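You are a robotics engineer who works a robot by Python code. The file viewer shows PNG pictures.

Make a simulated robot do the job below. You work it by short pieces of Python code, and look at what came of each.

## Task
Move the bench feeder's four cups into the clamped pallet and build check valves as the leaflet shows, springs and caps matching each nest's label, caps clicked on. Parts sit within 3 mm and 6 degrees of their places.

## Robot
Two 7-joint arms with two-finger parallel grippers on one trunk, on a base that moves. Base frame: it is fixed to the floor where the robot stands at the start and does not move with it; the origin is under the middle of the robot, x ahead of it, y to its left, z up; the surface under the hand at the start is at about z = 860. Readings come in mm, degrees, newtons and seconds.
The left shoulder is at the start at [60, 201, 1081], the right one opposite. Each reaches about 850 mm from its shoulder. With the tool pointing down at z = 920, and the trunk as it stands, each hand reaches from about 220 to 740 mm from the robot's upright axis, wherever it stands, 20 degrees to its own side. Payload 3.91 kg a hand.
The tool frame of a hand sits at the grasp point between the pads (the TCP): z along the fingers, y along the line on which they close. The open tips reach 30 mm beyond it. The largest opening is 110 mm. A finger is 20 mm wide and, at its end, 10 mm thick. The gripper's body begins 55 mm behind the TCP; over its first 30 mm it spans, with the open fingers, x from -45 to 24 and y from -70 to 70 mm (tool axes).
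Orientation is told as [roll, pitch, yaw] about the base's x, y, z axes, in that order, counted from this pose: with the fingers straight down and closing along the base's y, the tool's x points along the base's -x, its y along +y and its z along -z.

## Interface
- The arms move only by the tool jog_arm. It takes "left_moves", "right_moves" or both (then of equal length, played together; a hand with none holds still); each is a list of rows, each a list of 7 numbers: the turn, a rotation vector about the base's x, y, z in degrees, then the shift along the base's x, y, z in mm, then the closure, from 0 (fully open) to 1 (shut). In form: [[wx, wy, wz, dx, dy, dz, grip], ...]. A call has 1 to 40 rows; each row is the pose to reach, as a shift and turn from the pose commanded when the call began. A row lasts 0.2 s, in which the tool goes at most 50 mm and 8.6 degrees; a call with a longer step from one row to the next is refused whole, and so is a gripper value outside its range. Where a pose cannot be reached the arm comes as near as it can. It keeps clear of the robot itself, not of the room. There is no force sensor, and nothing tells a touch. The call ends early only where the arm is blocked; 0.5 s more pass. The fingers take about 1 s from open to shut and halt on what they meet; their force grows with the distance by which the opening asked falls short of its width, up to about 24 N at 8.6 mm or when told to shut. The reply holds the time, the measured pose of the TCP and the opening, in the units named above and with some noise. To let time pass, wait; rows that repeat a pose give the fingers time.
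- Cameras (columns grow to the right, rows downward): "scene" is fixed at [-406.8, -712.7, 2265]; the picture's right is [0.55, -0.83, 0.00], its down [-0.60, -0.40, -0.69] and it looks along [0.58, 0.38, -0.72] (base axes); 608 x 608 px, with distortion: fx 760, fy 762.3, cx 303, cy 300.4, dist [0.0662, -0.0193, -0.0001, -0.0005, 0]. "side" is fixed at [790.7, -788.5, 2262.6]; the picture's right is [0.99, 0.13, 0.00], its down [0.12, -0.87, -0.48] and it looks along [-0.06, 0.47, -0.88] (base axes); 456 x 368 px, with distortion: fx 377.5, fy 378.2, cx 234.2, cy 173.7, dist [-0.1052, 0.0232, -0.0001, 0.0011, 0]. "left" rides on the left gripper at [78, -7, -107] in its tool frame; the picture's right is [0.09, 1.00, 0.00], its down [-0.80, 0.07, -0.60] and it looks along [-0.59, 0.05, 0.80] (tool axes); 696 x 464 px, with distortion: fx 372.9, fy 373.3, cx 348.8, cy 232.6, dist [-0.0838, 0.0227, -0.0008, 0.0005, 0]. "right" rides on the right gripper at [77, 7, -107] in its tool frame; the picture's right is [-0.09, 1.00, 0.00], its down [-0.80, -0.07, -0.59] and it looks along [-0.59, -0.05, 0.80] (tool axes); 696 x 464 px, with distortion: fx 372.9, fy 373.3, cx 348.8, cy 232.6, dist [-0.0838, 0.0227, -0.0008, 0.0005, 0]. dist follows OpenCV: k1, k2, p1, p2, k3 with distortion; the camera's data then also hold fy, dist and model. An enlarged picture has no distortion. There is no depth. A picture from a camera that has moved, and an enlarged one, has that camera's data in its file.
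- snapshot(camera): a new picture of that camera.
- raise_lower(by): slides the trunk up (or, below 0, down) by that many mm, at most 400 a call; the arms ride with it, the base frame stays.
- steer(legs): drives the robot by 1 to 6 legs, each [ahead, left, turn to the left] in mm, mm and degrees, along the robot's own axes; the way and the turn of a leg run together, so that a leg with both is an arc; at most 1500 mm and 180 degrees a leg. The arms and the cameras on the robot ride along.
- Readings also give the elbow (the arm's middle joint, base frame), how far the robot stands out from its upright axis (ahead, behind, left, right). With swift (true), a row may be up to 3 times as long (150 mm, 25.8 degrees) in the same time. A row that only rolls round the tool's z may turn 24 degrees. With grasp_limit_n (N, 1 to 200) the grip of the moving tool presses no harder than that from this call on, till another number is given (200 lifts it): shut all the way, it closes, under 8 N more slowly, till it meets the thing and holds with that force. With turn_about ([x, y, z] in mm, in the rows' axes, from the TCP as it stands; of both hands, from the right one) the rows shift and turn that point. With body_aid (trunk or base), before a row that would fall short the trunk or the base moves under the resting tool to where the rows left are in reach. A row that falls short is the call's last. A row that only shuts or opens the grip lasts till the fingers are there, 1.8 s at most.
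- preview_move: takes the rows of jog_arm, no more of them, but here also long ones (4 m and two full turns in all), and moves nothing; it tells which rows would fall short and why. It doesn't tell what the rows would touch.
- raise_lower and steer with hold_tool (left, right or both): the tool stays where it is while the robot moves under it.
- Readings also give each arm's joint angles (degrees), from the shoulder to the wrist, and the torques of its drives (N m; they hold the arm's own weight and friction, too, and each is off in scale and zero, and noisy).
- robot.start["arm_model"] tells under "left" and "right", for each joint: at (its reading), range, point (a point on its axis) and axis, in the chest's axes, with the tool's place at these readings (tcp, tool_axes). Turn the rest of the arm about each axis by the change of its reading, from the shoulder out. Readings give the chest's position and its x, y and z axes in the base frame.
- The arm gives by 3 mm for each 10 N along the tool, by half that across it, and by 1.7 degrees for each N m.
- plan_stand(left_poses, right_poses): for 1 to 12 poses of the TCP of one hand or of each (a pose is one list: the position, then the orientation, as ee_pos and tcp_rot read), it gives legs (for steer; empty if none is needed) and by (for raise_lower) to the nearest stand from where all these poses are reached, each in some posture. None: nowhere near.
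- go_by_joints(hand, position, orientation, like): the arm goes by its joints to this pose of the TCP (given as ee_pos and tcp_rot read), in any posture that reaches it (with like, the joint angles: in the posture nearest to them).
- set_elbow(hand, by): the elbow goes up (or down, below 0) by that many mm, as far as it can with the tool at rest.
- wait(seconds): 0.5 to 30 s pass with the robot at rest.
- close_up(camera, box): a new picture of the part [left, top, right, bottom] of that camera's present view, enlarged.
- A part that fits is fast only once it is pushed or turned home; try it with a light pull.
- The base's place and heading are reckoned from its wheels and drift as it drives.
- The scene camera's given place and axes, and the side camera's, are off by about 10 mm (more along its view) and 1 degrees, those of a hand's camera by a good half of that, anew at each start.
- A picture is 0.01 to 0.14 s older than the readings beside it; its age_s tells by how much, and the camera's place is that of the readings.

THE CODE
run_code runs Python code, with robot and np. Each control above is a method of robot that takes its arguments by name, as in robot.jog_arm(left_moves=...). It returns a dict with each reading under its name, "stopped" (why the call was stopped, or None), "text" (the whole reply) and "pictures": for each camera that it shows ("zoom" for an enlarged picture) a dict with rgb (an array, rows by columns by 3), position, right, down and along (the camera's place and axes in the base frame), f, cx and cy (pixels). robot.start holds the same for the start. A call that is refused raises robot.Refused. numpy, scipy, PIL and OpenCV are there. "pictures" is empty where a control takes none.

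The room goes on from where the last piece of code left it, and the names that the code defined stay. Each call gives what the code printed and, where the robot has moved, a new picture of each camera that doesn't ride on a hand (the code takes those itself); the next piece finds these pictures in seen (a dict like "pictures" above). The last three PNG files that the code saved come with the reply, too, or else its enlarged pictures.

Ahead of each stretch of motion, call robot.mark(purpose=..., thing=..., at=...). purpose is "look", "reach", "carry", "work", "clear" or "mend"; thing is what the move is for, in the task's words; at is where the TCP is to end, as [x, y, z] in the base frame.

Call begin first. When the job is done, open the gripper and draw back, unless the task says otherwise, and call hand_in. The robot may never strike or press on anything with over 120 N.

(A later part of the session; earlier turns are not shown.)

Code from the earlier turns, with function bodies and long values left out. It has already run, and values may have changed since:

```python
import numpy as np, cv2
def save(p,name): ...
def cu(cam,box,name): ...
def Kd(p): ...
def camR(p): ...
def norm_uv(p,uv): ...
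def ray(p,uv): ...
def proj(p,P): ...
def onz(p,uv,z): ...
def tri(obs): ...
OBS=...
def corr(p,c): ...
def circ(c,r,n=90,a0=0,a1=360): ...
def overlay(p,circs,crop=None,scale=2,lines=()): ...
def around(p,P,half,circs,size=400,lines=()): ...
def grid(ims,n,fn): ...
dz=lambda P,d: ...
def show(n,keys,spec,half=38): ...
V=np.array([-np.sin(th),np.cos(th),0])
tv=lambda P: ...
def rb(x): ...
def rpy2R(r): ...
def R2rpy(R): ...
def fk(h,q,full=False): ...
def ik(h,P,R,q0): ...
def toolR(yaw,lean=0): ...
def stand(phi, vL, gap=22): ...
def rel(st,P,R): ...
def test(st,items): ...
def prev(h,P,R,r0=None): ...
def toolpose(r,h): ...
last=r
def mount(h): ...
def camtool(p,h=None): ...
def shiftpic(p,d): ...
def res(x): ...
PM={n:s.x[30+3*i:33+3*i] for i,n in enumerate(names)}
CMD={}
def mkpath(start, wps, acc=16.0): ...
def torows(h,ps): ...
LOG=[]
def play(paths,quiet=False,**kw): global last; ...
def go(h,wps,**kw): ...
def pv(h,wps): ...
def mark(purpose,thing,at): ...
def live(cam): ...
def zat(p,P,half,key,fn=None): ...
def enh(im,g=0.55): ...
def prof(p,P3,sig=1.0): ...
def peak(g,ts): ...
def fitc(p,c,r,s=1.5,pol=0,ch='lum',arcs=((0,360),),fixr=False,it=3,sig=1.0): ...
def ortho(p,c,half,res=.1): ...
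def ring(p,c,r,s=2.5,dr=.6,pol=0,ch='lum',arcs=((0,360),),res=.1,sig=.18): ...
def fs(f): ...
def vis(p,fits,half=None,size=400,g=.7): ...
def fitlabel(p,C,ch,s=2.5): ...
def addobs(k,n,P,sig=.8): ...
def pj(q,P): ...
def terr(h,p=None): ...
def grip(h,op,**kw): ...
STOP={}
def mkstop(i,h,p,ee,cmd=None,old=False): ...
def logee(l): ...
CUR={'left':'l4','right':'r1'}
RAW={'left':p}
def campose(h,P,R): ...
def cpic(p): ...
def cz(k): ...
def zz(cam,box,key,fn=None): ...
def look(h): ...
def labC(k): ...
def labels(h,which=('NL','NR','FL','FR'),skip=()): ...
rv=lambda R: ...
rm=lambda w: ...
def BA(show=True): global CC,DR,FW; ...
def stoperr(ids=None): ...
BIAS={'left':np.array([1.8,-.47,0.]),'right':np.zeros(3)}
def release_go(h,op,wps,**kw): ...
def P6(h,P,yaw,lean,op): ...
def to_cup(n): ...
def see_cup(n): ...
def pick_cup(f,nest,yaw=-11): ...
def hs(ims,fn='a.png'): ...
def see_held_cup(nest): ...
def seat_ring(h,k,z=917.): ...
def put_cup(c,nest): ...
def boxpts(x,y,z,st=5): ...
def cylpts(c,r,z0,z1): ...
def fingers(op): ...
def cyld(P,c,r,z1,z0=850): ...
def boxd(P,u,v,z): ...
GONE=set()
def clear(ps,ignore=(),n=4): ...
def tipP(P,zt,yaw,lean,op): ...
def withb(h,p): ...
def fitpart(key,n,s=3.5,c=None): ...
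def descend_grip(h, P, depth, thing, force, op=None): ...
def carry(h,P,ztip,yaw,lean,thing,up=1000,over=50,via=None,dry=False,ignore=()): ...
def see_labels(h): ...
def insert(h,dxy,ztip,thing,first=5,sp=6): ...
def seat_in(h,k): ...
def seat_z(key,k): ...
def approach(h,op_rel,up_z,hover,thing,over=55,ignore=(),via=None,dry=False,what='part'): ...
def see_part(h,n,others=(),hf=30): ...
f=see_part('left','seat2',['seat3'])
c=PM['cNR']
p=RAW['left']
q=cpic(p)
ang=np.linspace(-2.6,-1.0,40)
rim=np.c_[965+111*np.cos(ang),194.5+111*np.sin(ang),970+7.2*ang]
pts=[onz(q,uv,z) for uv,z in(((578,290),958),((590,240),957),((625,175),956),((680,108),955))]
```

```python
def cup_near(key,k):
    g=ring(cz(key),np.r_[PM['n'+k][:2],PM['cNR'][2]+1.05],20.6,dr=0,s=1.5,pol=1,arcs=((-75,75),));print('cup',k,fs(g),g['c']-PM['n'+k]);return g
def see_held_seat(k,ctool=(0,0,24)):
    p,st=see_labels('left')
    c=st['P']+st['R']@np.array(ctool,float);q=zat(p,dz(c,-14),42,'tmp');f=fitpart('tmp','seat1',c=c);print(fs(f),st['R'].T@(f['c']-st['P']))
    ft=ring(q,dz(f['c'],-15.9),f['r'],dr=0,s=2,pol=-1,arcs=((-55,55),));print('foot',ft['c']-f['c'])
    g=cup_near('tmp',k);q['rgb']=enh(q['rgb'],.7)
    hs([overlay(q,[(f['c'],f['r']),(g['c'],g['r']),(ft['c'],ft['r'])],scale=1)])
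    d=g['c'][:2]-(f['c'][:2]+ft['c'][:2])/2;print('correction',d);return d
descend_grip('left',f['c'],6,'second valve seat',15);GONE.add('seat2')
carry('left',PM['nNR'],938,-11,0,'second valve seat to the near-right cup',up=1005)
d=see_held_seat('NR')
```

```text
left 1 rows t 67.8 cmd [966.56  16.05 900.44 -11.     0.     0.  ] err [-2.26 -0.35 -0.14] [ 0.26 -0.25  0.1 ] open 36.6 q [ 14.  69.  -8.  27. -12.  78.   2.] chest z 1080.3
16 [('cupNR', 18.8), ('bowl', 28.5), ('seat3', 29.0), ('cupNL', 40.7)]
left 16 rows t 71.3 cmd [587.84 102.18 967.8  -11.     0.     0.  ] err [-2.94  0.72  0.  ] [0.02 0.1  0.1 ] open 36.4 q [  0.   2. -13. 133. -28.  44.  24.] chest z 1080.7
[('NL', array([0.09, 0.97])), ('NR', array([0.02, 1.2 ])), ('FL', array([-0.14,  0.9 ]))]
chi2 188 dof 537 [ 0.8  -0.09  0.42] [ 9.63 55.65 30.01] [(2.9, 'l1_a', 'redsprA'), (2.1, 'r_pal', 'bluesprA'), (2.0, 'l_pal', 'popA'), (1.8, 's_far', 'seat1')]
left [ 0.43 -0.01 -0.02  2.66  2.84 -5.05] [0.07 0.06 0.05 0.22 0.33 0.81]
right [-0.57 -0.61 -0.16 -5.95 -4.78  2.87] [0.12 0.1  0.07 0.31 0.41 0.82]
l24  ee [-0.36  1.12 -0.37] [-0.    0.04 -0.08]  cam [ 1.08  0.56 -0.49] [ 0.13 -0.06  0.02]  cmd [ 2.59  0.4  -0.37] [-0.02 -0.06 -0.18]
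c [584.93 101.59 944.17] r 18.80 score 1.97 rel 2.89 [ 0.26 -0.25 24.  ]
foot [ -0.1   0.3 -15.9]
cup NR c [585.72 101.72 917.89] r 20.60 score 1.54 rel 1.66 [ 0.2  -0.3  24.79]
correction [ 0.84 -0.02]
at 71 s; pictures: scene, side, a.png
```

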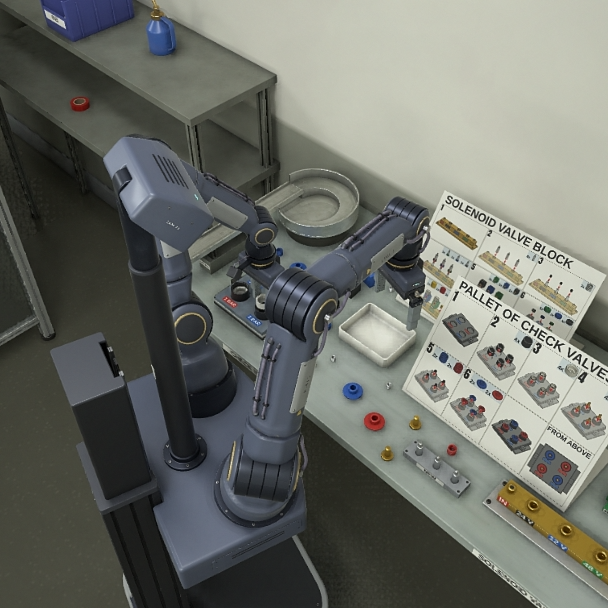

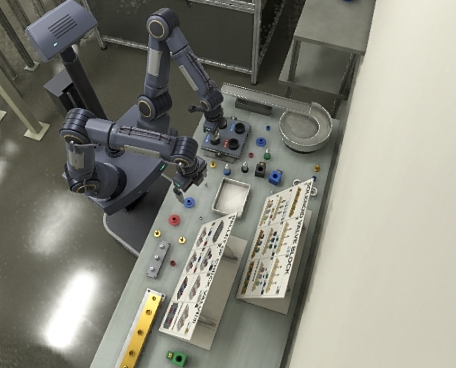

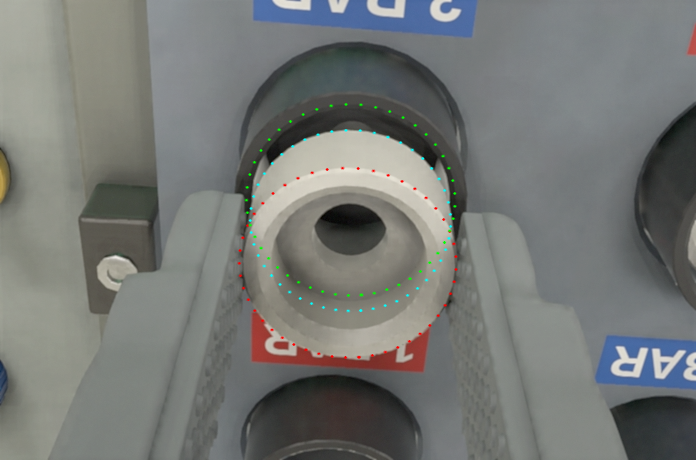

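```python
def put_seat(d,k,thing,ztip=919.3):
    insert('left',d,ztip,thing)
    p=look('left');labels('left');BA(False);stoperr([CUR['left']]);st=STOP[CUR['left']]
    assert st['P'][2]-CMD['left'][2]<1.8
    q0=zat(p,np.r_[PM['n'+k][:2],915],38,'tmp')
    mark('clear',thing,CMD['left']);grip('left',50,quiet=True)
    p=look('left');labels('left');BA(False)
    key=CUR['left']+'_cup'+k;q=zat(p,np.r_[PM['n'+k][:2],909],36,key);seat_z(key,k)
    hs([enh(q0['rgb'],.7),enh(q['rgb'],.7)])
put_seat(d-[.3,0],'NR','second valve seat into its cup')
```

```text
left 4 rows t 72.4 cmd [588.38 102.16 948.93 -11.     0.     0.  ] err [-2.68 -1.06  1.67] [0.  0.  0.1] open 36.4 q [  1.   5. -14. 134. -29.  39.  25.] chest z 1080.8
[-1.48, -4.88, 0.56, -4.81, -0.16, -0.12, 0.05] [-2.41, -3.79, 0.3, -4.03, -0.15, 0.07, 0.07]
l25  ee [-0.34 -0.33  0.9 ] [ 0.02  0.02 -0.04]  cam [-0.19  0.87  0.32] [ 0.11  0.01 -0.04]  cmd [ 2.34  0.73 -0.77] [ 0.02  0.02 -0.14]
[(902, [1.2, 1.3], 1.7), (903, [2.5, 2.5], 1.7), (904, [2.5, 1.9], 2.7), (905, [2.0, 2.0], 2.8), (906, [1.3, 2.1], 2.7)]
at 74 s; pictures: scene, side, a.png
```

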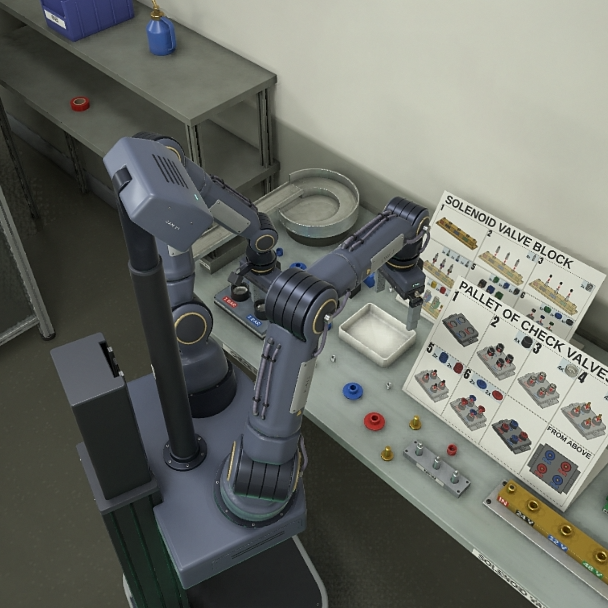

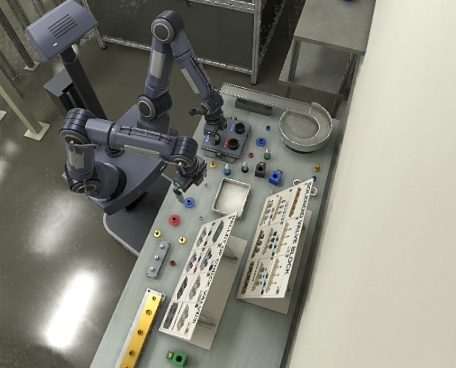

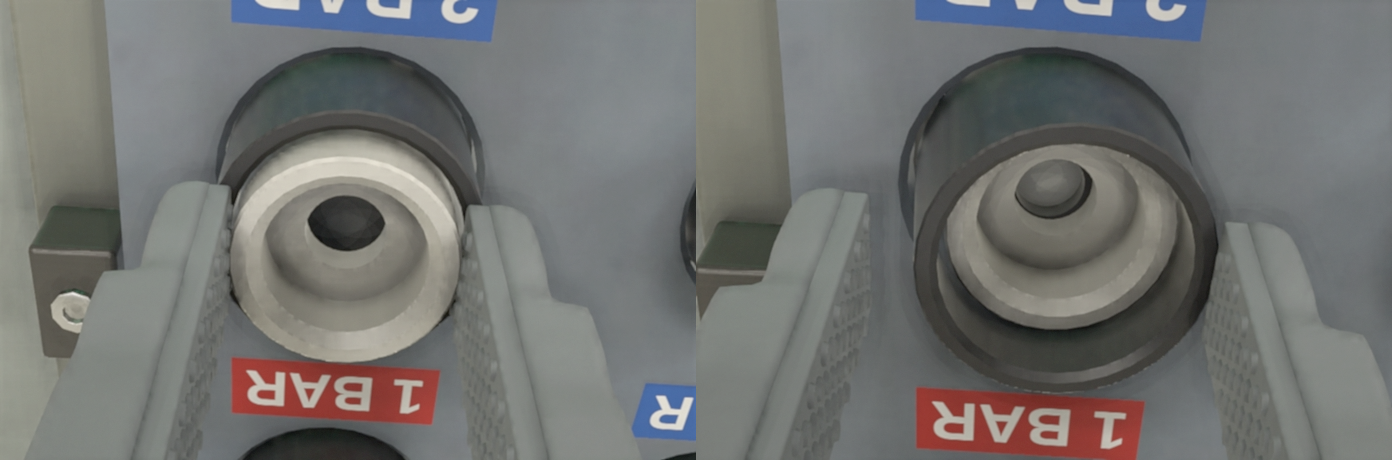

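```python
print(last['left_joint torques'],last['left_opening'],LOG[-1][2],LOG[-1][3]);stoperr([CUR['left']]);st=STOP[CUR['left']];print(st['P']+30*st['R'][:,2])
q=cz(CUR['left']+'_cupNR');f=ring(q,np.r_[PM['nNR'][:2]+[.5,3],917.9],20.6,dr=.2,s=2.5,pol=1,arcs=((-70,70),));print(fs(f),f['c']-PM['nNR'])
a=zat(RAW['left'],np.r_[PM['nNR'][:2]+23*V[:2],918],14,'t1')
s=live('side');b=zat(s,np.r_[PM['nNR'][:2],915],45,'t2')
s=live('scene');c=zat(s,np.r_[PM['nNR'][:2],915],45,'t3')
hs([enh(a['rgb'],.6),enh(b['rgb'],.7)]);hs([enh(c['rgb'],.7)],'b.png')
```

```text
[-2.5, -3.86, 0.74, -4.32, -0.07, 0.02, 0.03] 50.3 [-2.68 -0.86  1.37] [0.  0.  0.1]
l26  ee [-0.14 -0.41  0.74] [-0.04 -0.01 -0.05]  cam [0.08 0.58 0.24] [ 0.14  0.05 -0.03]  cmd [ 2.54  0.45 -0.64] [-0.04 -0.01 -0.15]
[585.84 101.73 919.56]
c [585.63 107.   917.9 ] r 20.80 score 1.20 rel 2.39 [ 0.1   5.   24.71]
at 74 s; pictures: a.png, b.png
```

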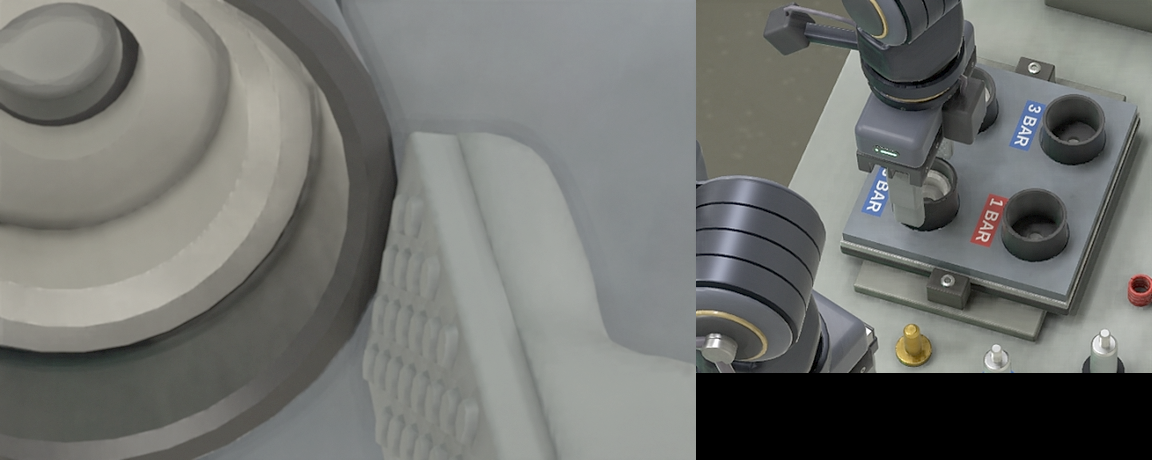

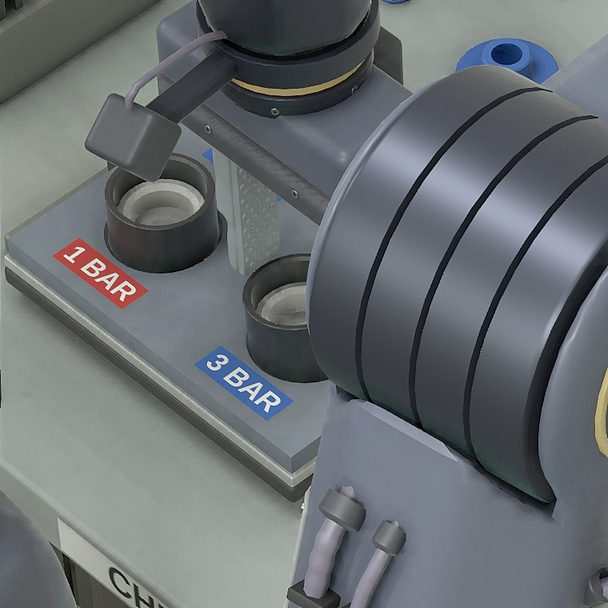

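```python
t=CMD['left']+[0,0,30,0,0,0];mark('clear','second valve seat',t);go('left',[(t,16,0)])
p,st=see_labels('left')
key=CUR['left']+'_cupNR';q=zat(p,np.r_[PM['nNR'][:2],909],36,key)
f=ring(q,np.r_[PM['nNR'][:2],917.9],20.6,dr=.2,s=5,pol=1,arcs=((-70,70),));print(fs(f),f['c']-PM['nNR']);seat_z(key,'NR')
hs([enh(q['rgb'],.7)])
```

```text
left 4 rows t 74.8 cmd [588.38 102.16 978.93 -11.     0.    50.  ] err [-3.08 -1.16  1.67] [-0.1   0.02  0.1 ] open 50.3 q [ -1.   0. -13. 132. -27.  47.  24.] chest z 1080.7
[('NL', array([-0.3 ,  0.01])), ('NR', array([-0.27, -0.24])), ('FR', array([-0.05, -0.23]))]
chi2 208 dof 635 [ 0.72 -0.08  0.42] [ 9.63 55.63 30.  ] [(2.9, 'l1_a', 'redsprA'), (2.1, 'r_pal', 'bluesprA'), (1.9, 'l_pal', 'popA'), (1.8, 's_far', 'seat1')]
left [ 0.42 -0.04 -0.04  2.79  2.78 -4.95] [0.06 0.05 0.05 0.2  0.32 0.81]
right [-0.57 -0.61 -0.16 -5.96 -4.79  2.9 ] [0.11 0.09 0.07 0.31 0.4  0.82]
l27  ee [-0.79 -0.74  0.88] [-0.05  0.02  0.  ]  cam [ 0.61  1.   -0.35] [0.08 0.01 0.11]  cmd [ 2.29  0.42 -0.8 ] [ 0.05 -0.   -0.1 ]
c [586.02 102.97 917.9 ] r 20.70 score 1.63 rel 3.13 [ 0.5   1.   24.72]
[(902, [2.1, 1.2], 3.4), (903, [1.6, 1.2], 3.4), (904, [1.0, 1.3], 3.4), (905, [0.5, 1.3], 3.3), (906, [-0.1, 1.4], 3.3)]
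at 75 s; pictures: scene, side, a.png
```

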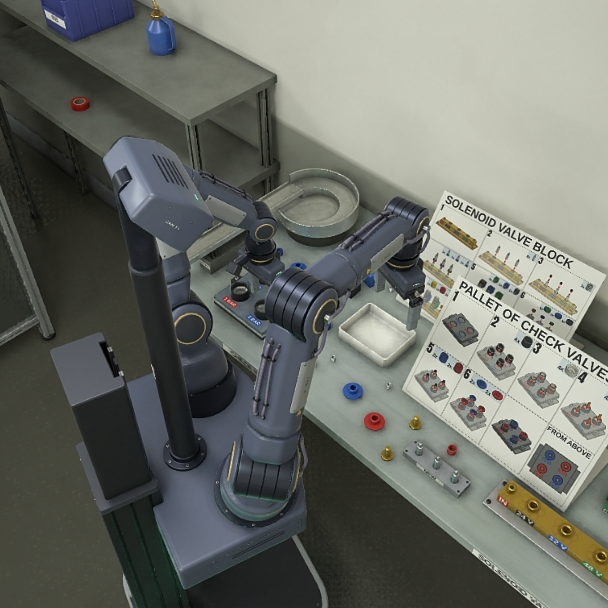

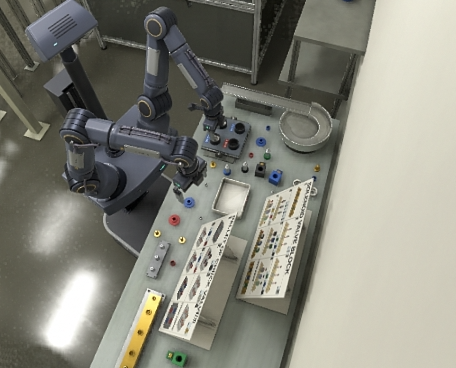

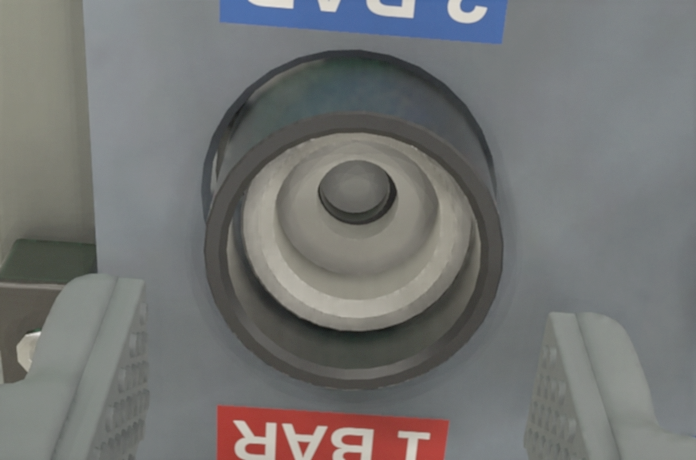

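```python
OBS={k:{n:v for n,v in o.items() if n!='cNR'} for k,o in OBS.items()};ZR=918.0
def cup_near(key,k):
    g=ring(cz(key),np.r_[PM['n'+k][:2],PM['nNL'][2]+24.9],20.6,dr=0,s=2,pol=1,arcs=((-75,75),));print('cup',k,fs(g),g['c']-PM['n'+k]);return g
hover=withb('left',tipP(PM['seat3'],896,-11,0,50));top=hover.copy();top[2]=1000
w=[(CMD['left']+[8,0,25,0,0,0],36,20),(top,44,50),(hover,24,0)]
ps=mkpath(CMD['left'],w);print(clear(ps))
mark('reach','third valve seat',hover);play({'left':ps})
f=see_part('left','seat3',['seat4','bluesprB'])
```

```text
[('seat3', 18.7), ('solleaf', 36.6), ('cupNR', 36.7), ('seat4', 43.1)]
left 15 rows t 78.1 cmd [957.7  -48.27 925.8  -11.     0.    50.  ] err [-1.6  -0.53  0.4 ] [0.02 0.1  0.1 ] open 50.3 q [  8.  72.  -8.  20. -12.  85.   7.] chest z 1081.7
seat3 c [955.2  -48.57 877.01] r 18.70 score 3.04 rel 5.19 [-0.2  0.   0. ]
seat4 c [1019.52  -74.83  876.91] r 18.80 score 2.00 rel 4.31 [-0.9 -0.9  0. ]
bluesprB c [1024.18  -11.49  875.82] r 9.30 score 1.04 rel 2.91 [0.6 0.7 0. ]
chi2 215 dof 646 [ 0.74 -0.04  0.42] [ 9.63 55.63 30.  ] [(2.9, 'l1_a', 'redsprA'), (2.1, 'r_pal', 'bluesprA'), (1.9, 'l_pal', 'popA'), (1.7, 's_far', 'seat1')]
left [ 0.43 -0.05 -0.04  2.79  2.8  -4.93] [0.06 0.05 0.05 0.2  0.32 0.79]
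right [-0.57 -0.61 -0.16 -5.96 -4.79  2.91] [0.11 0.09 0.07 0.3  0.4  0.81]
l28  ee [-0.54 -0.29 -0.  ] [-0.01  0.03 -0.05]  cam [0.82 0.81 0.6 ] [ 0.06 -0.08  0.1 ]  cmd [ 1.06  0.25 -0.4 ] [-0.03 -0.07 -0.15]
-> c [955.15 -48.72 876.99] r 18.70 score 3.06 rel 5.19 [955.25 -48.62 876.99]
at 78 s; pictures: scene, side, a.png
```

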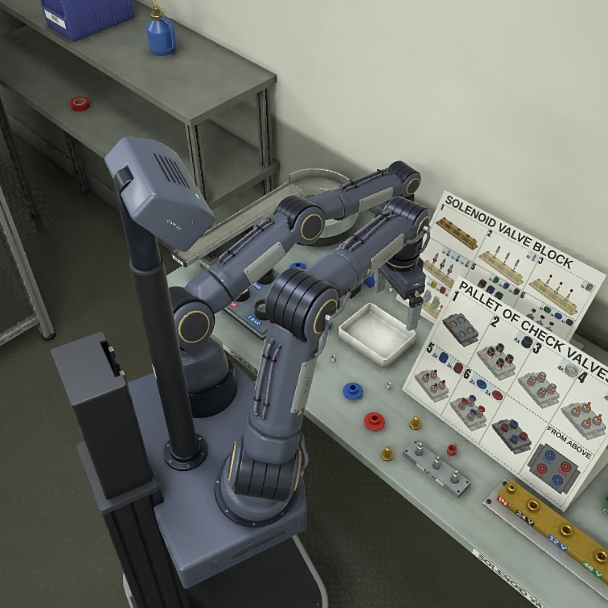

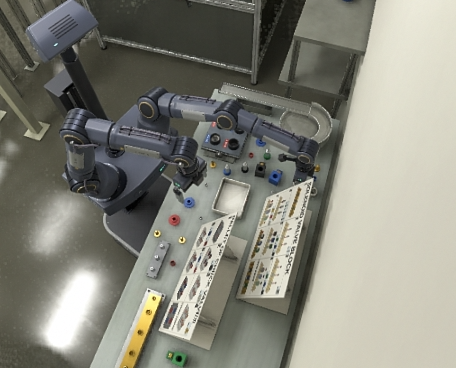

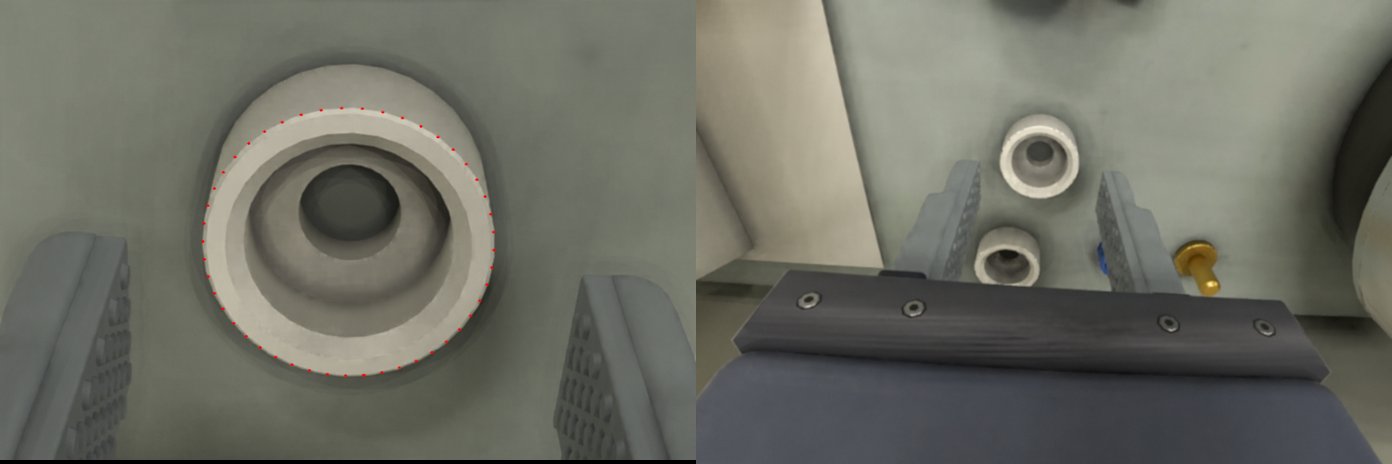

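```python
descend_grip('left',f['c'],5.5,'third valve seat',15);GONE.add('seat3')
carry('left',PM['nFL'],938,-11,0,'third valve seat to the far-left cup',up=1005)
d=see_held_seat('FL',(0,0,24.5))
```

```text
left 1 rows t 80.1 cmd [956.25 -48.5  901.08 -11.     0.     0.  ] err [-1.25 -1.4  -0.88] [-0.06  0.22  0.1 ] open 36.8 q [  9.  73.  -8.  22. -12.  82.   8.] chest z 1081.7
15 [('cupFL', 18.8), ('solleaf', 36.1), ('cupFR', 41.9), ('pallet', 42.8)]
left 15 rows t 83.5 cmd [686.29 174.09 967.8  -11.     0.     0.  ] err [-1.99 -0.59 -1.1 ] [ 0.28 -0.16  0.  ] open 36.5 q [ 14.  11. -17. 114. -20.  47.  -0.] chest z 1080.3
[('FL', array([-0.64, -0.03])), ('FR', array([-0.68,  0.57]))]
chi2 223 dof 668 [ 0.74 -0.02  0.42] [ 9.63 55.62 30.01] [(2.9, 'l1_a', 'redsprA'), (2.2, 'r_pal', 'bluesprA'), (1.9, 'l_pal', 'popA'), (1.8, 'l1_a', 'popA')]
left [ 0.44 -0.05 -0.05  2.81  2.84 -4.9 ] [0.06 0.05 0.05 0.2  0.32 0.79]
right [-0.57 -0.61 -0.16 -5.95 -4.78  2.94] [0.11 0.09 0.07 0.3  0.4  0.81]
l29  ee [-0.45 -0.19 -1.01] [ 0.03 -0.03 -0.12]  cam [-0.24  0.02 -0.92] [0.07 0.03 0.05]  cmd [1.54 0.4  0.09] [-0.24  0.13 -0.12]
c [684.9  173.69 943.21] r 18.70 score 2.02 rel 3.18 [-0.12 -0.08 24.5 ]
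foot [ -0.2   0.1 -15.9]
cup FL c [684.65 173.28 918.02] r 20.60 score 1.73 rel 1.98 [ 0.7 -0.5 24.9]
correction [-0.15 -0.46]
at 84 s; pictures: scene, side, a.png
```

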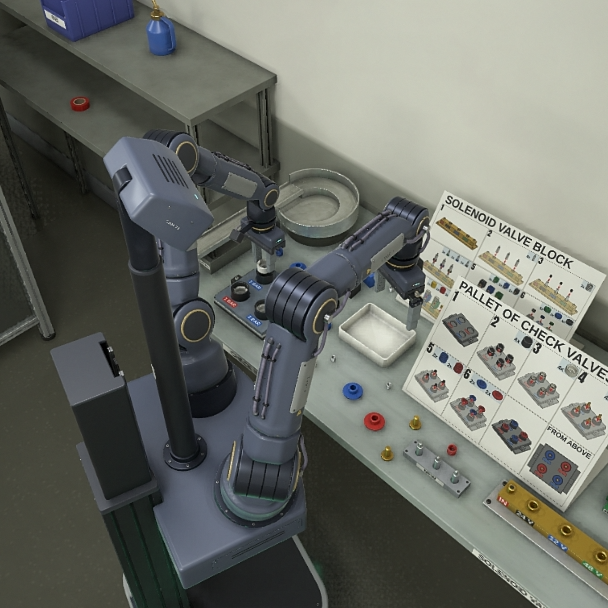

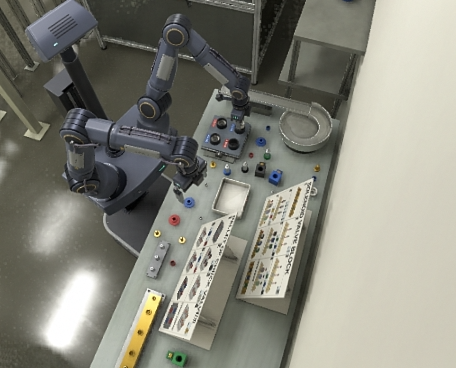

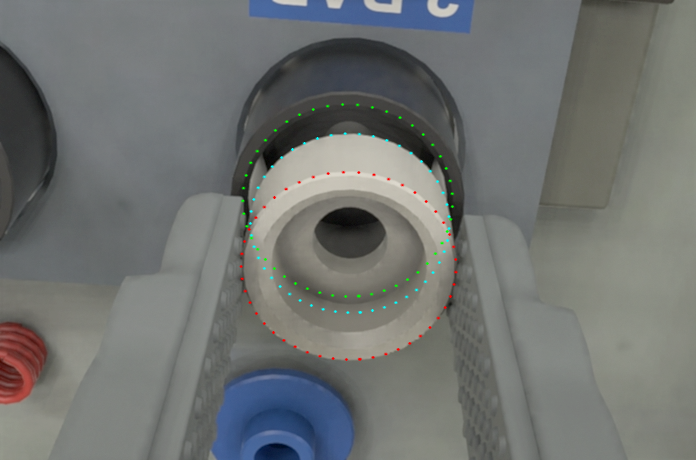

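```python
key,f1=seat_ring('left','FR',917.0)
put_seat(d,'FL','third valve seat into its cup',921.)
for l in(17,18,20):
    for yaw in(-15,):
        p6=tipP(PM['seat4'],871,yaw,l,50);P,R=p6[:3]-last['chest position'],toolR(yaw,l);Rc_=np.array(last['chest axes'])
        print(l,yaw,ik('left',Rc_.T@P,Rc_.T@R,np.array([8,72,-8,20,-12,70,7.])),clear(p6,['seat4']))
```

```text
cup FR c [668.2   87.06 917.  ] r 19.50 score 1.55 rel 2.28 [-0.1   0.   23.89]
left 4 rows t 84.6 cmd [686.14 173.63 951.09 -11.     0.     0.  ] err [-1.74  0.17 -0.69] [ 0.28 -0.16  0.  ] open 36.5 q [ 15.  14. -17. 114. -20.  44.  -1.] chest z 1080.3
[-3.15, -8.62, 0.5, -5.17, -0.15, -0.08, 0.02] [-2.77, -8.45, 0.35, -4.96, -0.1, -0.11, -0.02]
l30  ee [-0.23  0.19 -0.92] [ 0.06 -0.03 -0.16]  cam [ 0.92 -0.17  0.62] [-0.01  0.   -0.04]  cmd [ 1.5   0.02 -0.23] [-0.21  0.13 -0.16]
[(902, [2.5, -0.9], 2.9), (903, [2.1, -0.9], 3.4), (904, [1.5, -0.8], 3.4), (905, [0.8, -0.7], 3.2), (906, [0.2, -0.7], 3.1)]
17 -15 (array([-42.75, 103.6 ,  -5.7 ,   2.  ,  -9.36,  56.37,   2.05]), np.float64(158.14015693663205)) [('bluesprB', 16.4), ('solleaf', 23.1), ('wall', 58.1), ('popD', 60.6)]
18 -15 (array([-42.73, 103.7 ,  -5.77,   2.  ,  -9.34,  55.65,   2.07]), np.float64(155.10564945386417)) [('bluesprB', 16.3), ('solleaf', 23.4), ('bcoil', 59.7), ('wall', 59.8)]
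20 -15 (array([-42.67, 103.91,  -4.48,   2.  , -10.75,  54.2 ,   2.14]), np.float64(149.09183898178682)) [('bluesprB', 15.9), ('solleaf', 23.9), ('bcoil', 54.5), ('popD', 60.6)]
at 85 s; pictures: scene, side, a.png
```

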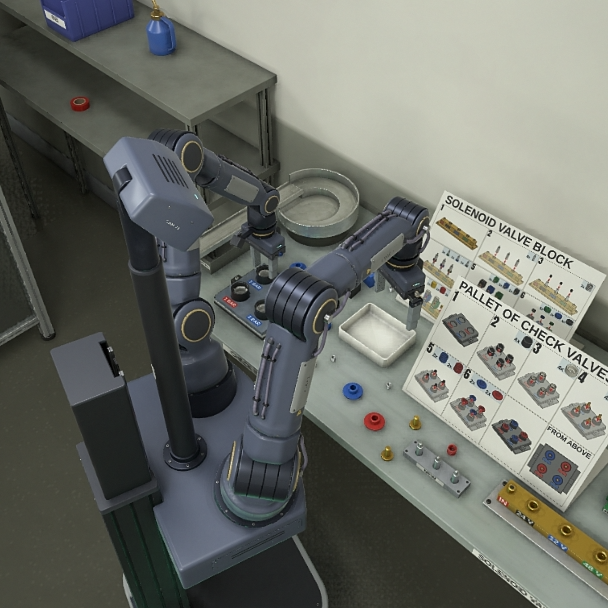

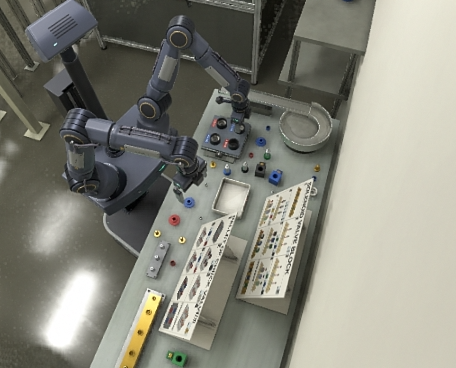

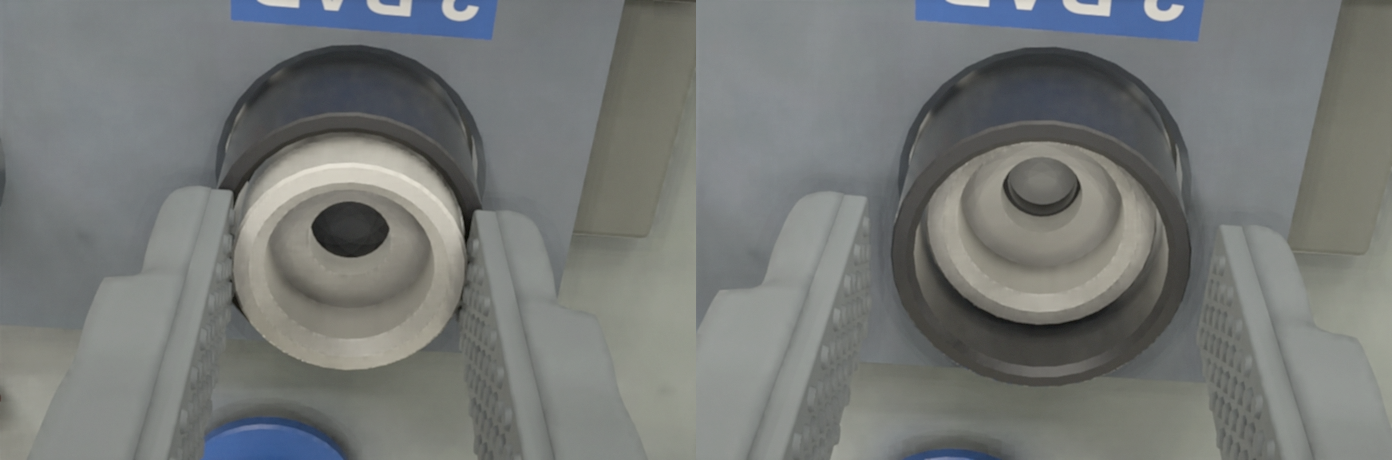

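```python
def myik(h,p6,q0=None):
    Rc_=np.array(last['chest axes']);q,e=ik(h,Rc_@(p6[:3]-last['chest position']),Rc_@toolR(*p6[3:5]),np.array(q0 if q0 is not None else last[h+'_joint angles'],float));return np.round(q),round(e,1)
def fwd(yaw): return np.array([np.cos(np.radians(yaw)),np.sin(np.radians(yaw)),0])
for l in(19,20,22):
  for zt in(871,895,970):
    p6=tipP(PM['seat4']+4*fwd(-15),zt,-15,l,50);print(l,zt,myik('left',p6,[8,72,-8,20,-12,70,7.]),clear(p6,['seat4'],2))
print(myik('left',tipP(PM['nFR'],924,-15,20,50)),clear(tipP(PM['nFR'],924,-15,20,40),['cupFR']))
hv=tipP(PM['seat4']+4*fwd(-15),896,-15,21,50)
ps=approach('left',None,1000,hv,'fourth valve seat',dry=True,ignore=['cupFL'])
```

```text
19 871 (array([  8.,  74.,  -9.,  23., -13.,  61.,   5.]), np.float64(0.0)) [('bluesprB', 15.7), ('solleaf', 23.3)]
19 895 (array([  8.,  73.,  -9.,  22., -13.,  63.,   5.]), np.float64(0.0)) [('bluesprB', 23.1), ('solleaf', 23.3)]
19 970 (array([  6.,  71.,  -8.,  12., -13.,  75.,   3.]), np.float64(0.0)) [('solleaf', 30.4), ('wall', 57.4)]
20 871 (array([  8.,  73.,  -9.,  26., -14.,  58.,   5.]), np.float64(0.0)) [('bluesprB', 15.5), ('solleaf', 23.6)]
20 895 (array([  7.,  71.,  -9.,  25., -14.,  60.,   5.]), np.float64(0.0)) [('bluesprB', 23.0), ('solleaf', 23.6)]
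20 970 (array([  6.,  69.,  -9.,  17., -13.,  71.,   4.]), np.float64(0.0)) [('solleaf', 30.6), ('wall', 59.1)]
22 871 (array([  8.,  71.,  -9.,  32., -14.,  53.,   6.]), np.float64(0.0)) [('bluesprB', 15.1), ('solleaf', 24.2)]
22 895 (array([  7.,  69.,  -9.,  31., -14.,  55.,   6.]), np.float64(0.0)) [('bluesprB', 22.8), ('solleaf', 24.2)]
22 970 (array([  5.,  65.,  -9.,  25., -14.,  65.,   5.]), np.float64(0.0)) [('solleaf', 30.8), ('wall', 62.4)]
(array([ -2.,   8., -20., 133., -47.,  18.,  35.]), np.float64(0.0)) [('pallet', 25.6), ('cupFL', 34.9), ('clampR', 39.1), ('cupNR', 49.4)]
16 [('seat4', 15.4), ('bluesprB', 23.2), ('solleaf', 24.6), ('bowl', 39.4)]
every row is in reach
at 85 s; pictures: scene, side
```

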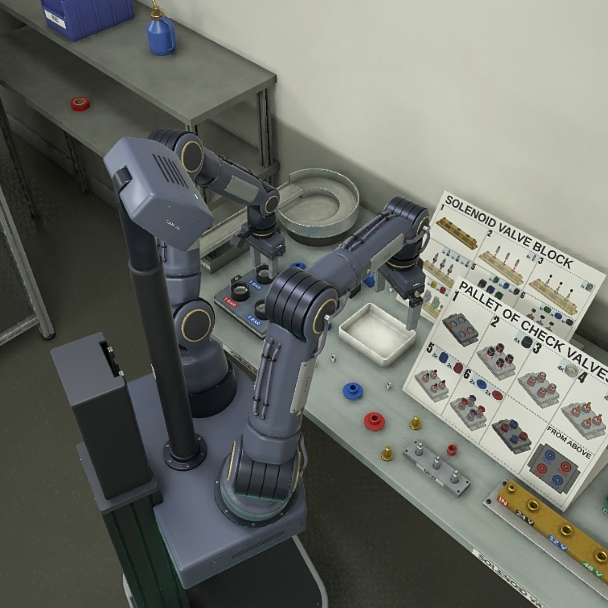

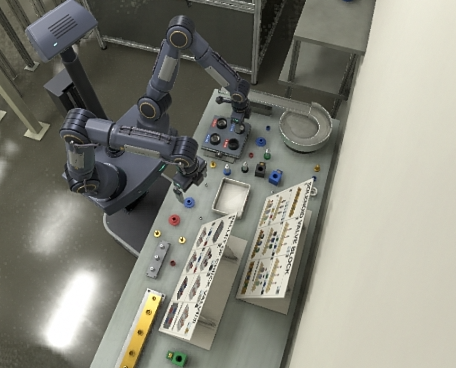

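```python
hv=tipP(PM['seat4']+4*fwd(-15),896,-15,20,50)
approach('left',None,1000,hv,'fourth valve seat',ignore=['cupFL'])
f=see_part('left','seat4',['bluesprB','popD'])
```

```text
16 [('seat4', 15.6), ('bluesprB', 23.3), ('solleaf', 24.3), ('bowl', 39.3)]
left 16 rows t 89.0 cmd [1015.69  -72.92  923.99  -15.     20.     50.  ] err [-0.99 -1.48 -0.39] [-0.03 -0.1  -0.2 ] open 49.8 q [  7.  70.  -8.  27. -14.  60.   5.] chest z 1079.3
seat4 c [1019.74  -75.44  876.92] r 18.70 score 3.08 rel 5.18 [ 0.3 -0.6  0. ]
bluesprB c [1023.87  -12.38  875.98] r 9.40 score 2.96 rel 4.46 [ 0.3 -0.5  0. ]
popD c [1037.1    39.96  889.94] r 5.70 score 2.39 rel 3.49 [1.  0.6 0. ]
chi2 245 dof 724 [0.73 0.07 0.42] [ 9.64 55.71 29.98] [(2.9, 'l1_a', 'redsprA'), (2.1, 'r_pal', 'bluesprA'), (2.0, 's_far', 'popD'), (2.0, 'l_pal', 'popA')]
left [ 0.44 -0.05 -0.05  2.82  2.89 -5.21] [0.05 0.05 0.05 0.19 0.31 0.69]
right [-0.57 -0.62 -0.16 -5.92 -4.74  2.64] [0.11 0.09 0.07 0.3  0.4  0.72]
l32  ee [-0.04 -0.62  0.49] [-0.01 -0.07  0.01]  cam [ 0.09  0.51 -0.1 ] [ 0.09  0.14 -0.05]  cmd [0.96 0.86 0.88] [0.01 0.03 0.21]
-> c [1019.23  -75.15  877.09] r 18.60 score 3.06 rel 5.24 [1019.33  -75.05  877.09]
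at 89 s; pictures: scene, side, a.png
```

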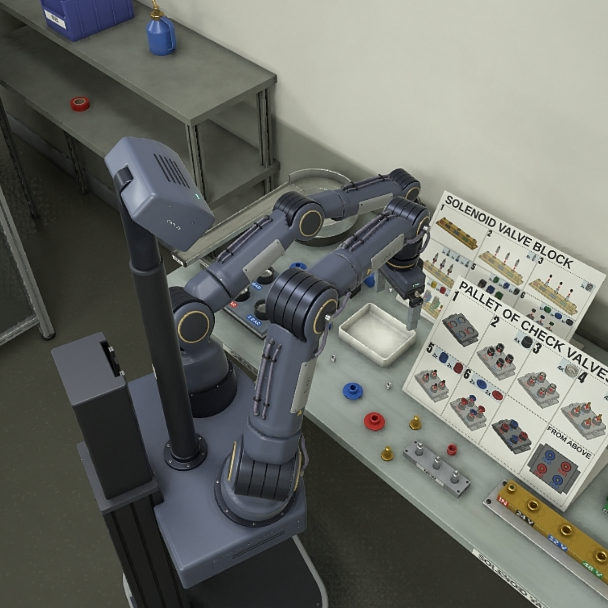

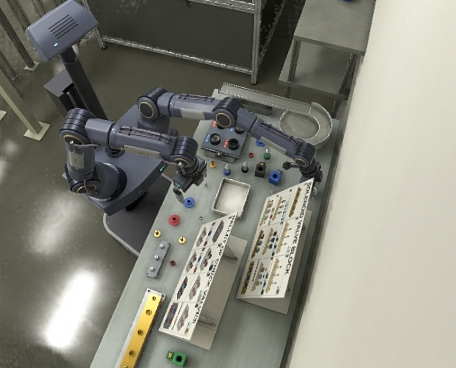

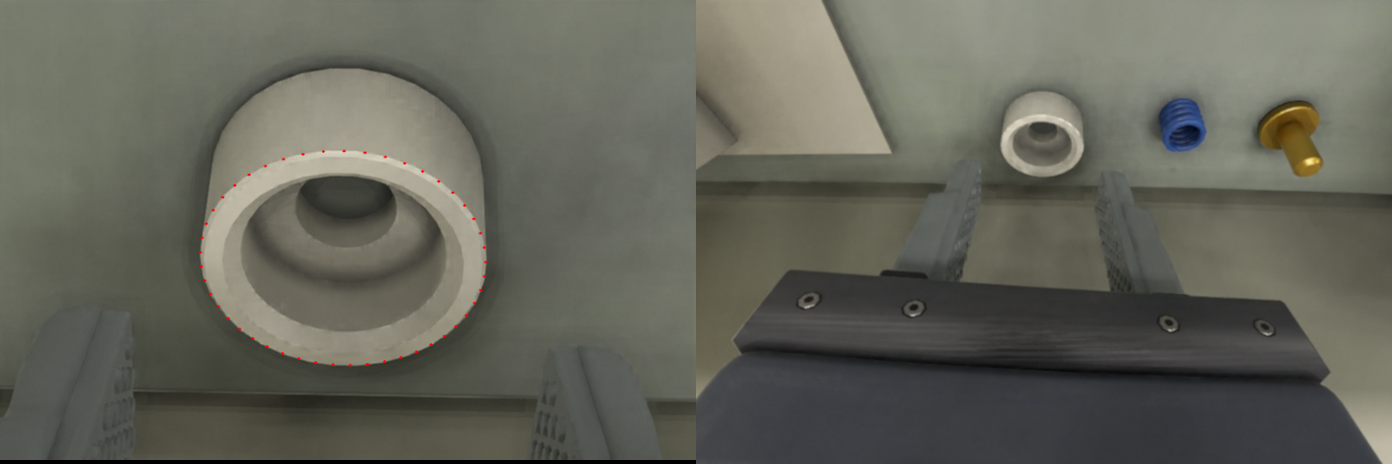

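```python
descend_grip('left',f['c']+4*fwd(-15),4.4,'fourth valve seat',15);GONE.add('seat4')
p=look('left');ims=[]
for m in('bluesprB','popD'):
    key=CUR['left']+'_'+m;zat(p,dz(PM[m],-6),24,key);g=fitpart(key,m);print(m,fs(g),g['c']-PM[m]);addobs(key,m,g['c'],3 if 'spr' in m else 1.5)
BA();stoperr([CUR['left']]);st=STOP[CUR['left']]
q=zat(p,dz(PM['seat4'],-6),30,'tmp');f=fitpart('tmp','seat4');CT=st['R'].T@(f['c']-st['P']);print(fs(f),CT)
print('foot',ring(q,dz(f['c'],-15.9),f['r'],dr=0,s=2,pol=-1,arcs=((-55,55),))['c']-f['c'])
hs([overlay(q,[(f['c'],f['r'])],scale=1)])
ps=carry('left',PM['nFR']+4*fwd(-15),940,-15,20,'x',up=990,dry=True)
```

```text
left 1 rows t 91.1 cmd [1014.13  -72.63  901.76  -15.     20.      0.  ] err [-0.33 -0.57  0.34] [ 0.13 -0.24 -0.33] open 36.8 q [  8.  71.  -8.  30. -15.  56.   6.] chest z 1079.3
bluesprB c [1026.21  -11.54  876.09] r 9.40 score 2.68 rel 3.67 [2.6 0.5 0. ]
popD c [1039.37   41.35  890.53] r 5.80 score 1.93 rel 2.70 [3.5 1.8 0. ]
chi2 257 dof 734 [0.68 0.03 0.43] [ 9.68 55.9  29.89] [(2.9, 'l1_a', 'redsprA'), (2.2, 's_far', 'popD'), (2.1, 'r_pal', 'bluesprA'), (2.1, 'l_pal', 'popA')]
left [ 0.43 -0.04 -0.07  2.81  3.   -5.85] [0.05 0.05 0.05 0.19 0.31 0.65]
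right [-0.59 -0.62 -0.16 -5.94 -4.71  2.04] [0.11 0.09 0.07 0.3  0.4  0.68]
l33  ee [ 0.91 -0.36  0.81] [ 0.02 -0.03 -0.09]  cam [-0.25  0.99  1.49] [0.11 0.03 0.11]  cmd [1.25 0.2  0.47] [-0.11  0.21  0.24]
c [1019.4   -74.58  877.72] r 18.70 score 2.15 rel 3.44 [ 1.8  -0.03 24.45]
foot [  0.    0.  -15.9]
15 [('cupFR', 17.4), ('solleaf', 24.3), ('bluesprB', 33.3), ('cupFL', 39.7)]
every row is in reach
at 91 s; pictures: scene, side, a.png
```

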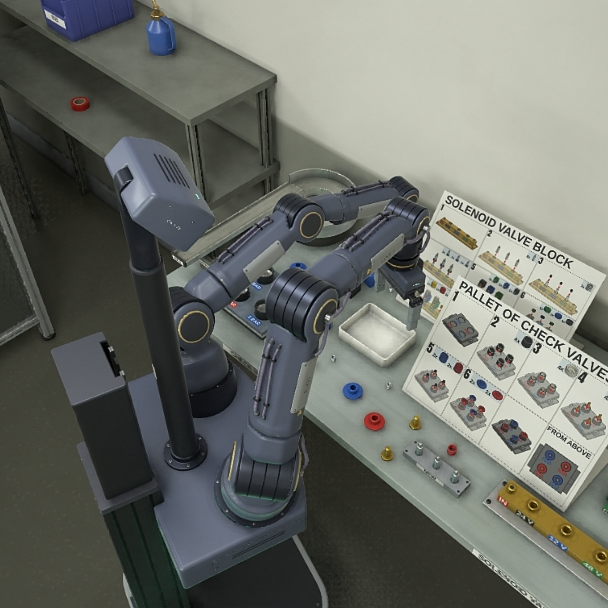

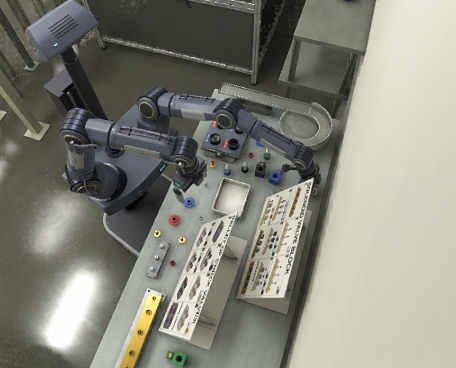

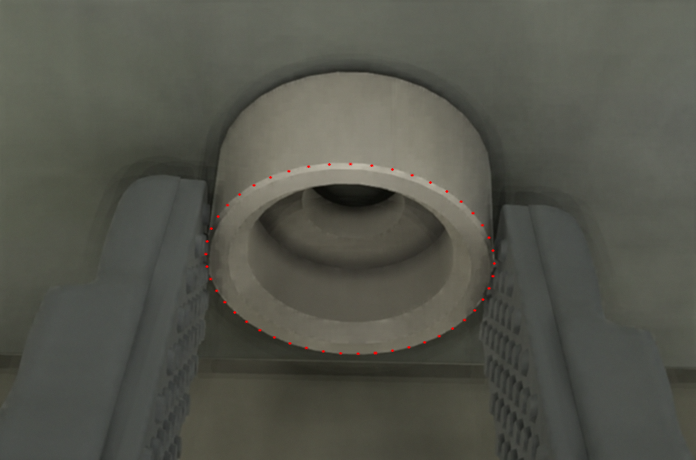

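```python
carry('left',PM['nFR']+4*fwd(-15),941,-15,20,'fourth valve seat to the far-right cup',up=990)
d=see_held_seat('FR',CT);print(PM['nNL'],PM['labNL0'])
hs([enh(cz('tmp')['rgb'],.7),RAW['left']['rgb']],'b.png')
```

```text
15 [('cupFR', 18.4), ('solleaf', 24.3), ('bluesprB', 33.4), ('cupFL', 40.2)]
left 15 rows t 94.4 cmd [664.25  89.07 968.99 -15.    20.     0.  ] err [-2.95  0.53 -0.09] [ 0.27 -0.07 -0.2 ] open 36.8 q [ -5.   5. -21. 132. -43.  22.  31.] chest z 1080.6
[('FL', array([-0.75,  0.41])), ('FR', array([-0.67,  0.53]))]
chi2 262 dof 756 [0.66 0.06 0.42] [ 9.66 55.81 29.97] [(2.9, 'l1_a', 'redsprA'), (2.2, 's_far', 'popD'), (2.2, 'r_pal', 'bluesprA'), (2.1, 'l_pal', 'popA')]
left [ 0.43 -0.05 -0.07  2.81  2.9  -5.52] [0.05 0.05 0.05 0.19 0.3  0.6 ]
right [-0.59 -0.63 -0.16 -5.92 -4.77  2.34] [0.11 0.09 0.07 0.3  0.4  0.64]
l34  ee [-0.63  0.25 -0.42] [ 0.01  0.04 -0.01]  cam [-0.    0.94  0.43] [-0.06 -0.04  0.09]  cmd [ 2.33 -0.29 -0.33] [-0.26  0.12  0.18]
c [667.61  87.98 945.73] r 18.10 score 1.16 rel 1.88 [ 2.6   0.05 24.16]
foot [ -0.1  -0.1 -15.9]
cup FR c [668.9   87.14 918.5 ] r 20.60 score 1.96 rel 2.34 [ 0.8   0.   24.91]
correction [ 1.34 -0.8 ]
[600.87 188.8  893.6 ] [555.11 174.7  895.46]
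at 94 s; pictures: scene, side, a.png, b.png
```

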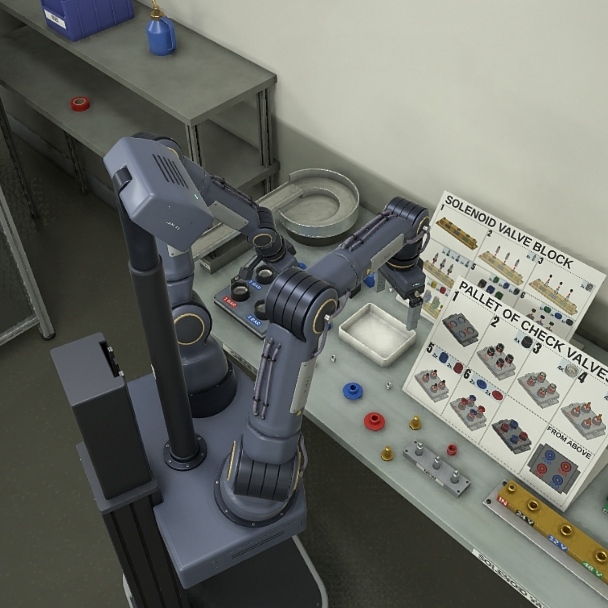

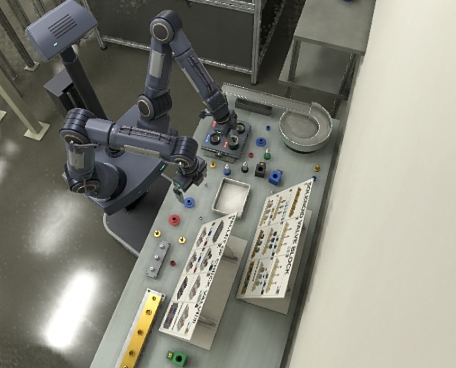

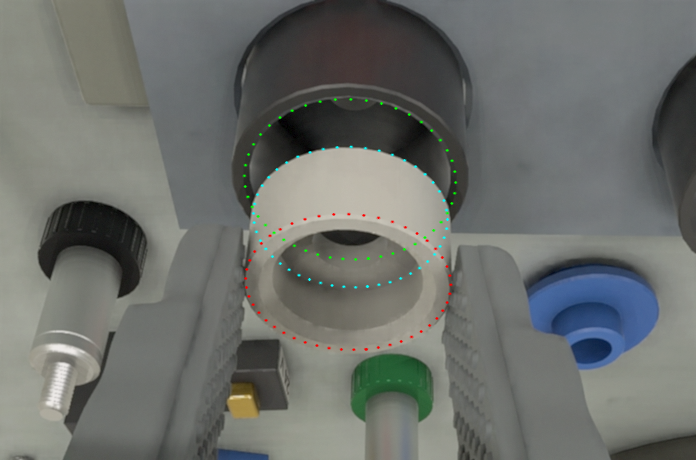

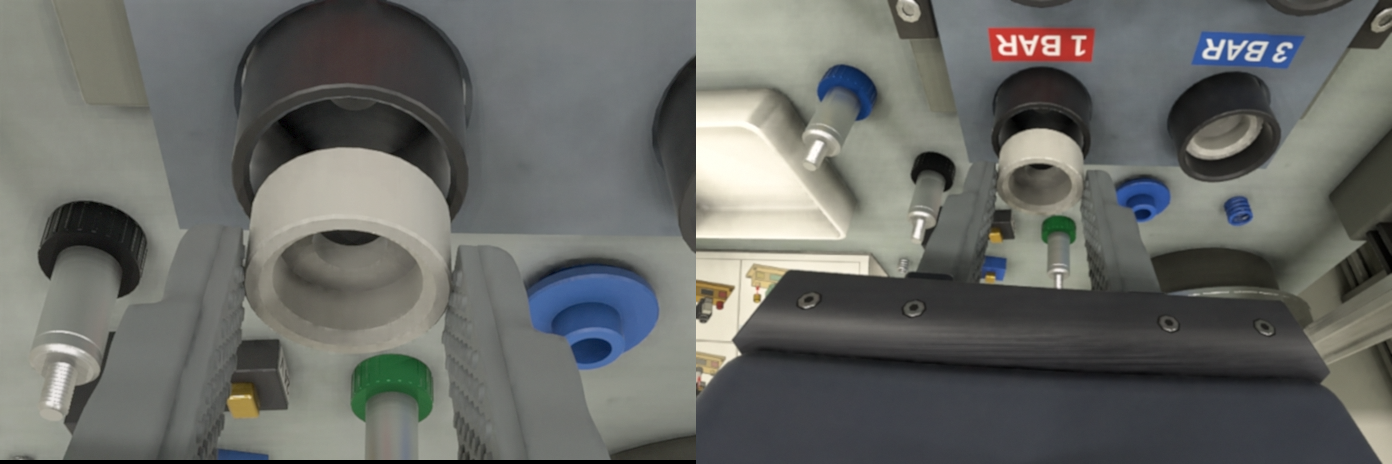

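```python
st=STOP[CUR['left']];q=cz('tmp');c=st['P']+st['R']@CT
print('carried over',c)
g=ring(q,dz(c,-1.5),13.5,dr=.3,s=2,pol=1,arcs=((90,270),));print('bore',fs(g))
g2=ring(q,dz(c,-15.9),18.7,dr=0,s=2,pol=-1,arcs=((-80,80),));print('foot',fs(g2))
g3=ring(q,c,18.7,dr=0,s=2,pol=0,arcs=((60,300),));print('top far',fs(g3))
for z in(918,918.5,919,919.5):
    a=ring(q,np.r_[PM['nFR'][:2],z],20.6,dr=.3,s=2,pol=1,arcs=((-80,80),));b=ring(cz('l29_cupFR'),np.r_[PM['nFR'][:2],z],20.6,dr=.3,s=2,pol=1,arcs=((-80,80),));print(z,a['c'],a['r'],b['c'],b['r'])
print(st['P']+30*st['R'][:,2])
```

```text
carried over [668.41  87.68 945.73]
bore c [668.01  87.78 944.23] r 13.40 score 1.79 rel 2.83
foot c [668.21  87.78 929.83] r 18.70 score 4.40 rel 4.16
top far c [668.11  87.88 945.73] r 18.70 score 2.10 rel 1.50
918 [669.    87.04 918.  ] 20.400000000000002 [668.2   86.84 918.  ] 20.700000000000003
918.5 [668.7   87.24 918.5 ] 20.400000000000002 [668.    87.14 918.5 ] 20.6
919 [668.3   87.34 919.  ] 20.400000000000002 [667.8   87.34 919.  ] 20.6
919.5 [667.9   87.34 919.5 ] 20.400000000000002 [667.6   87.74 919.5 ] 20.5
[671.89  86.79 941.14]
at 94 s; pictures: none, as the robot has not moved
```

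```python
put_seat(np.array([.1,-.5]),'FR','fourth valve seat into its cup',924.3)
```

```text
left 4 rows t 95.6 cmd [664.35  88.57 952.15 -15.    20.     0.  ] err [-3.15  0.33  0.25] [ 0.16 -0.15 -0.13] open 36.8 q [ -5.   8. -22. 133. -47.  18.  35.] chest z 1080.6
[-2.25, -4.73, 0.69, -4.88, -0.2, -0.38, 0.02] [-2.25, -5.58, 0.53, -4.45, -0.18, -0.38, -0.05]
l35  ee [-0.36  0.83 -0.09] [-0.06  0.02  0.03]  cam [ 0.51  0.27 -0.69] [ 0.03 -0.03  0.05]  cmd [ 2.79  0.5  -0.34] [-0.22  0.17  0.16]
[(902, [2.5, -1.6], 1.6), (903, [1.6, -1.4], 1.7), (904, [0.5, -1.1], 1.7), (905, [2.1, -0.6], 3.3), (906, [1.0, -0.3], 3.2)]
at 96 s; pictures: scene, side, a.png
```

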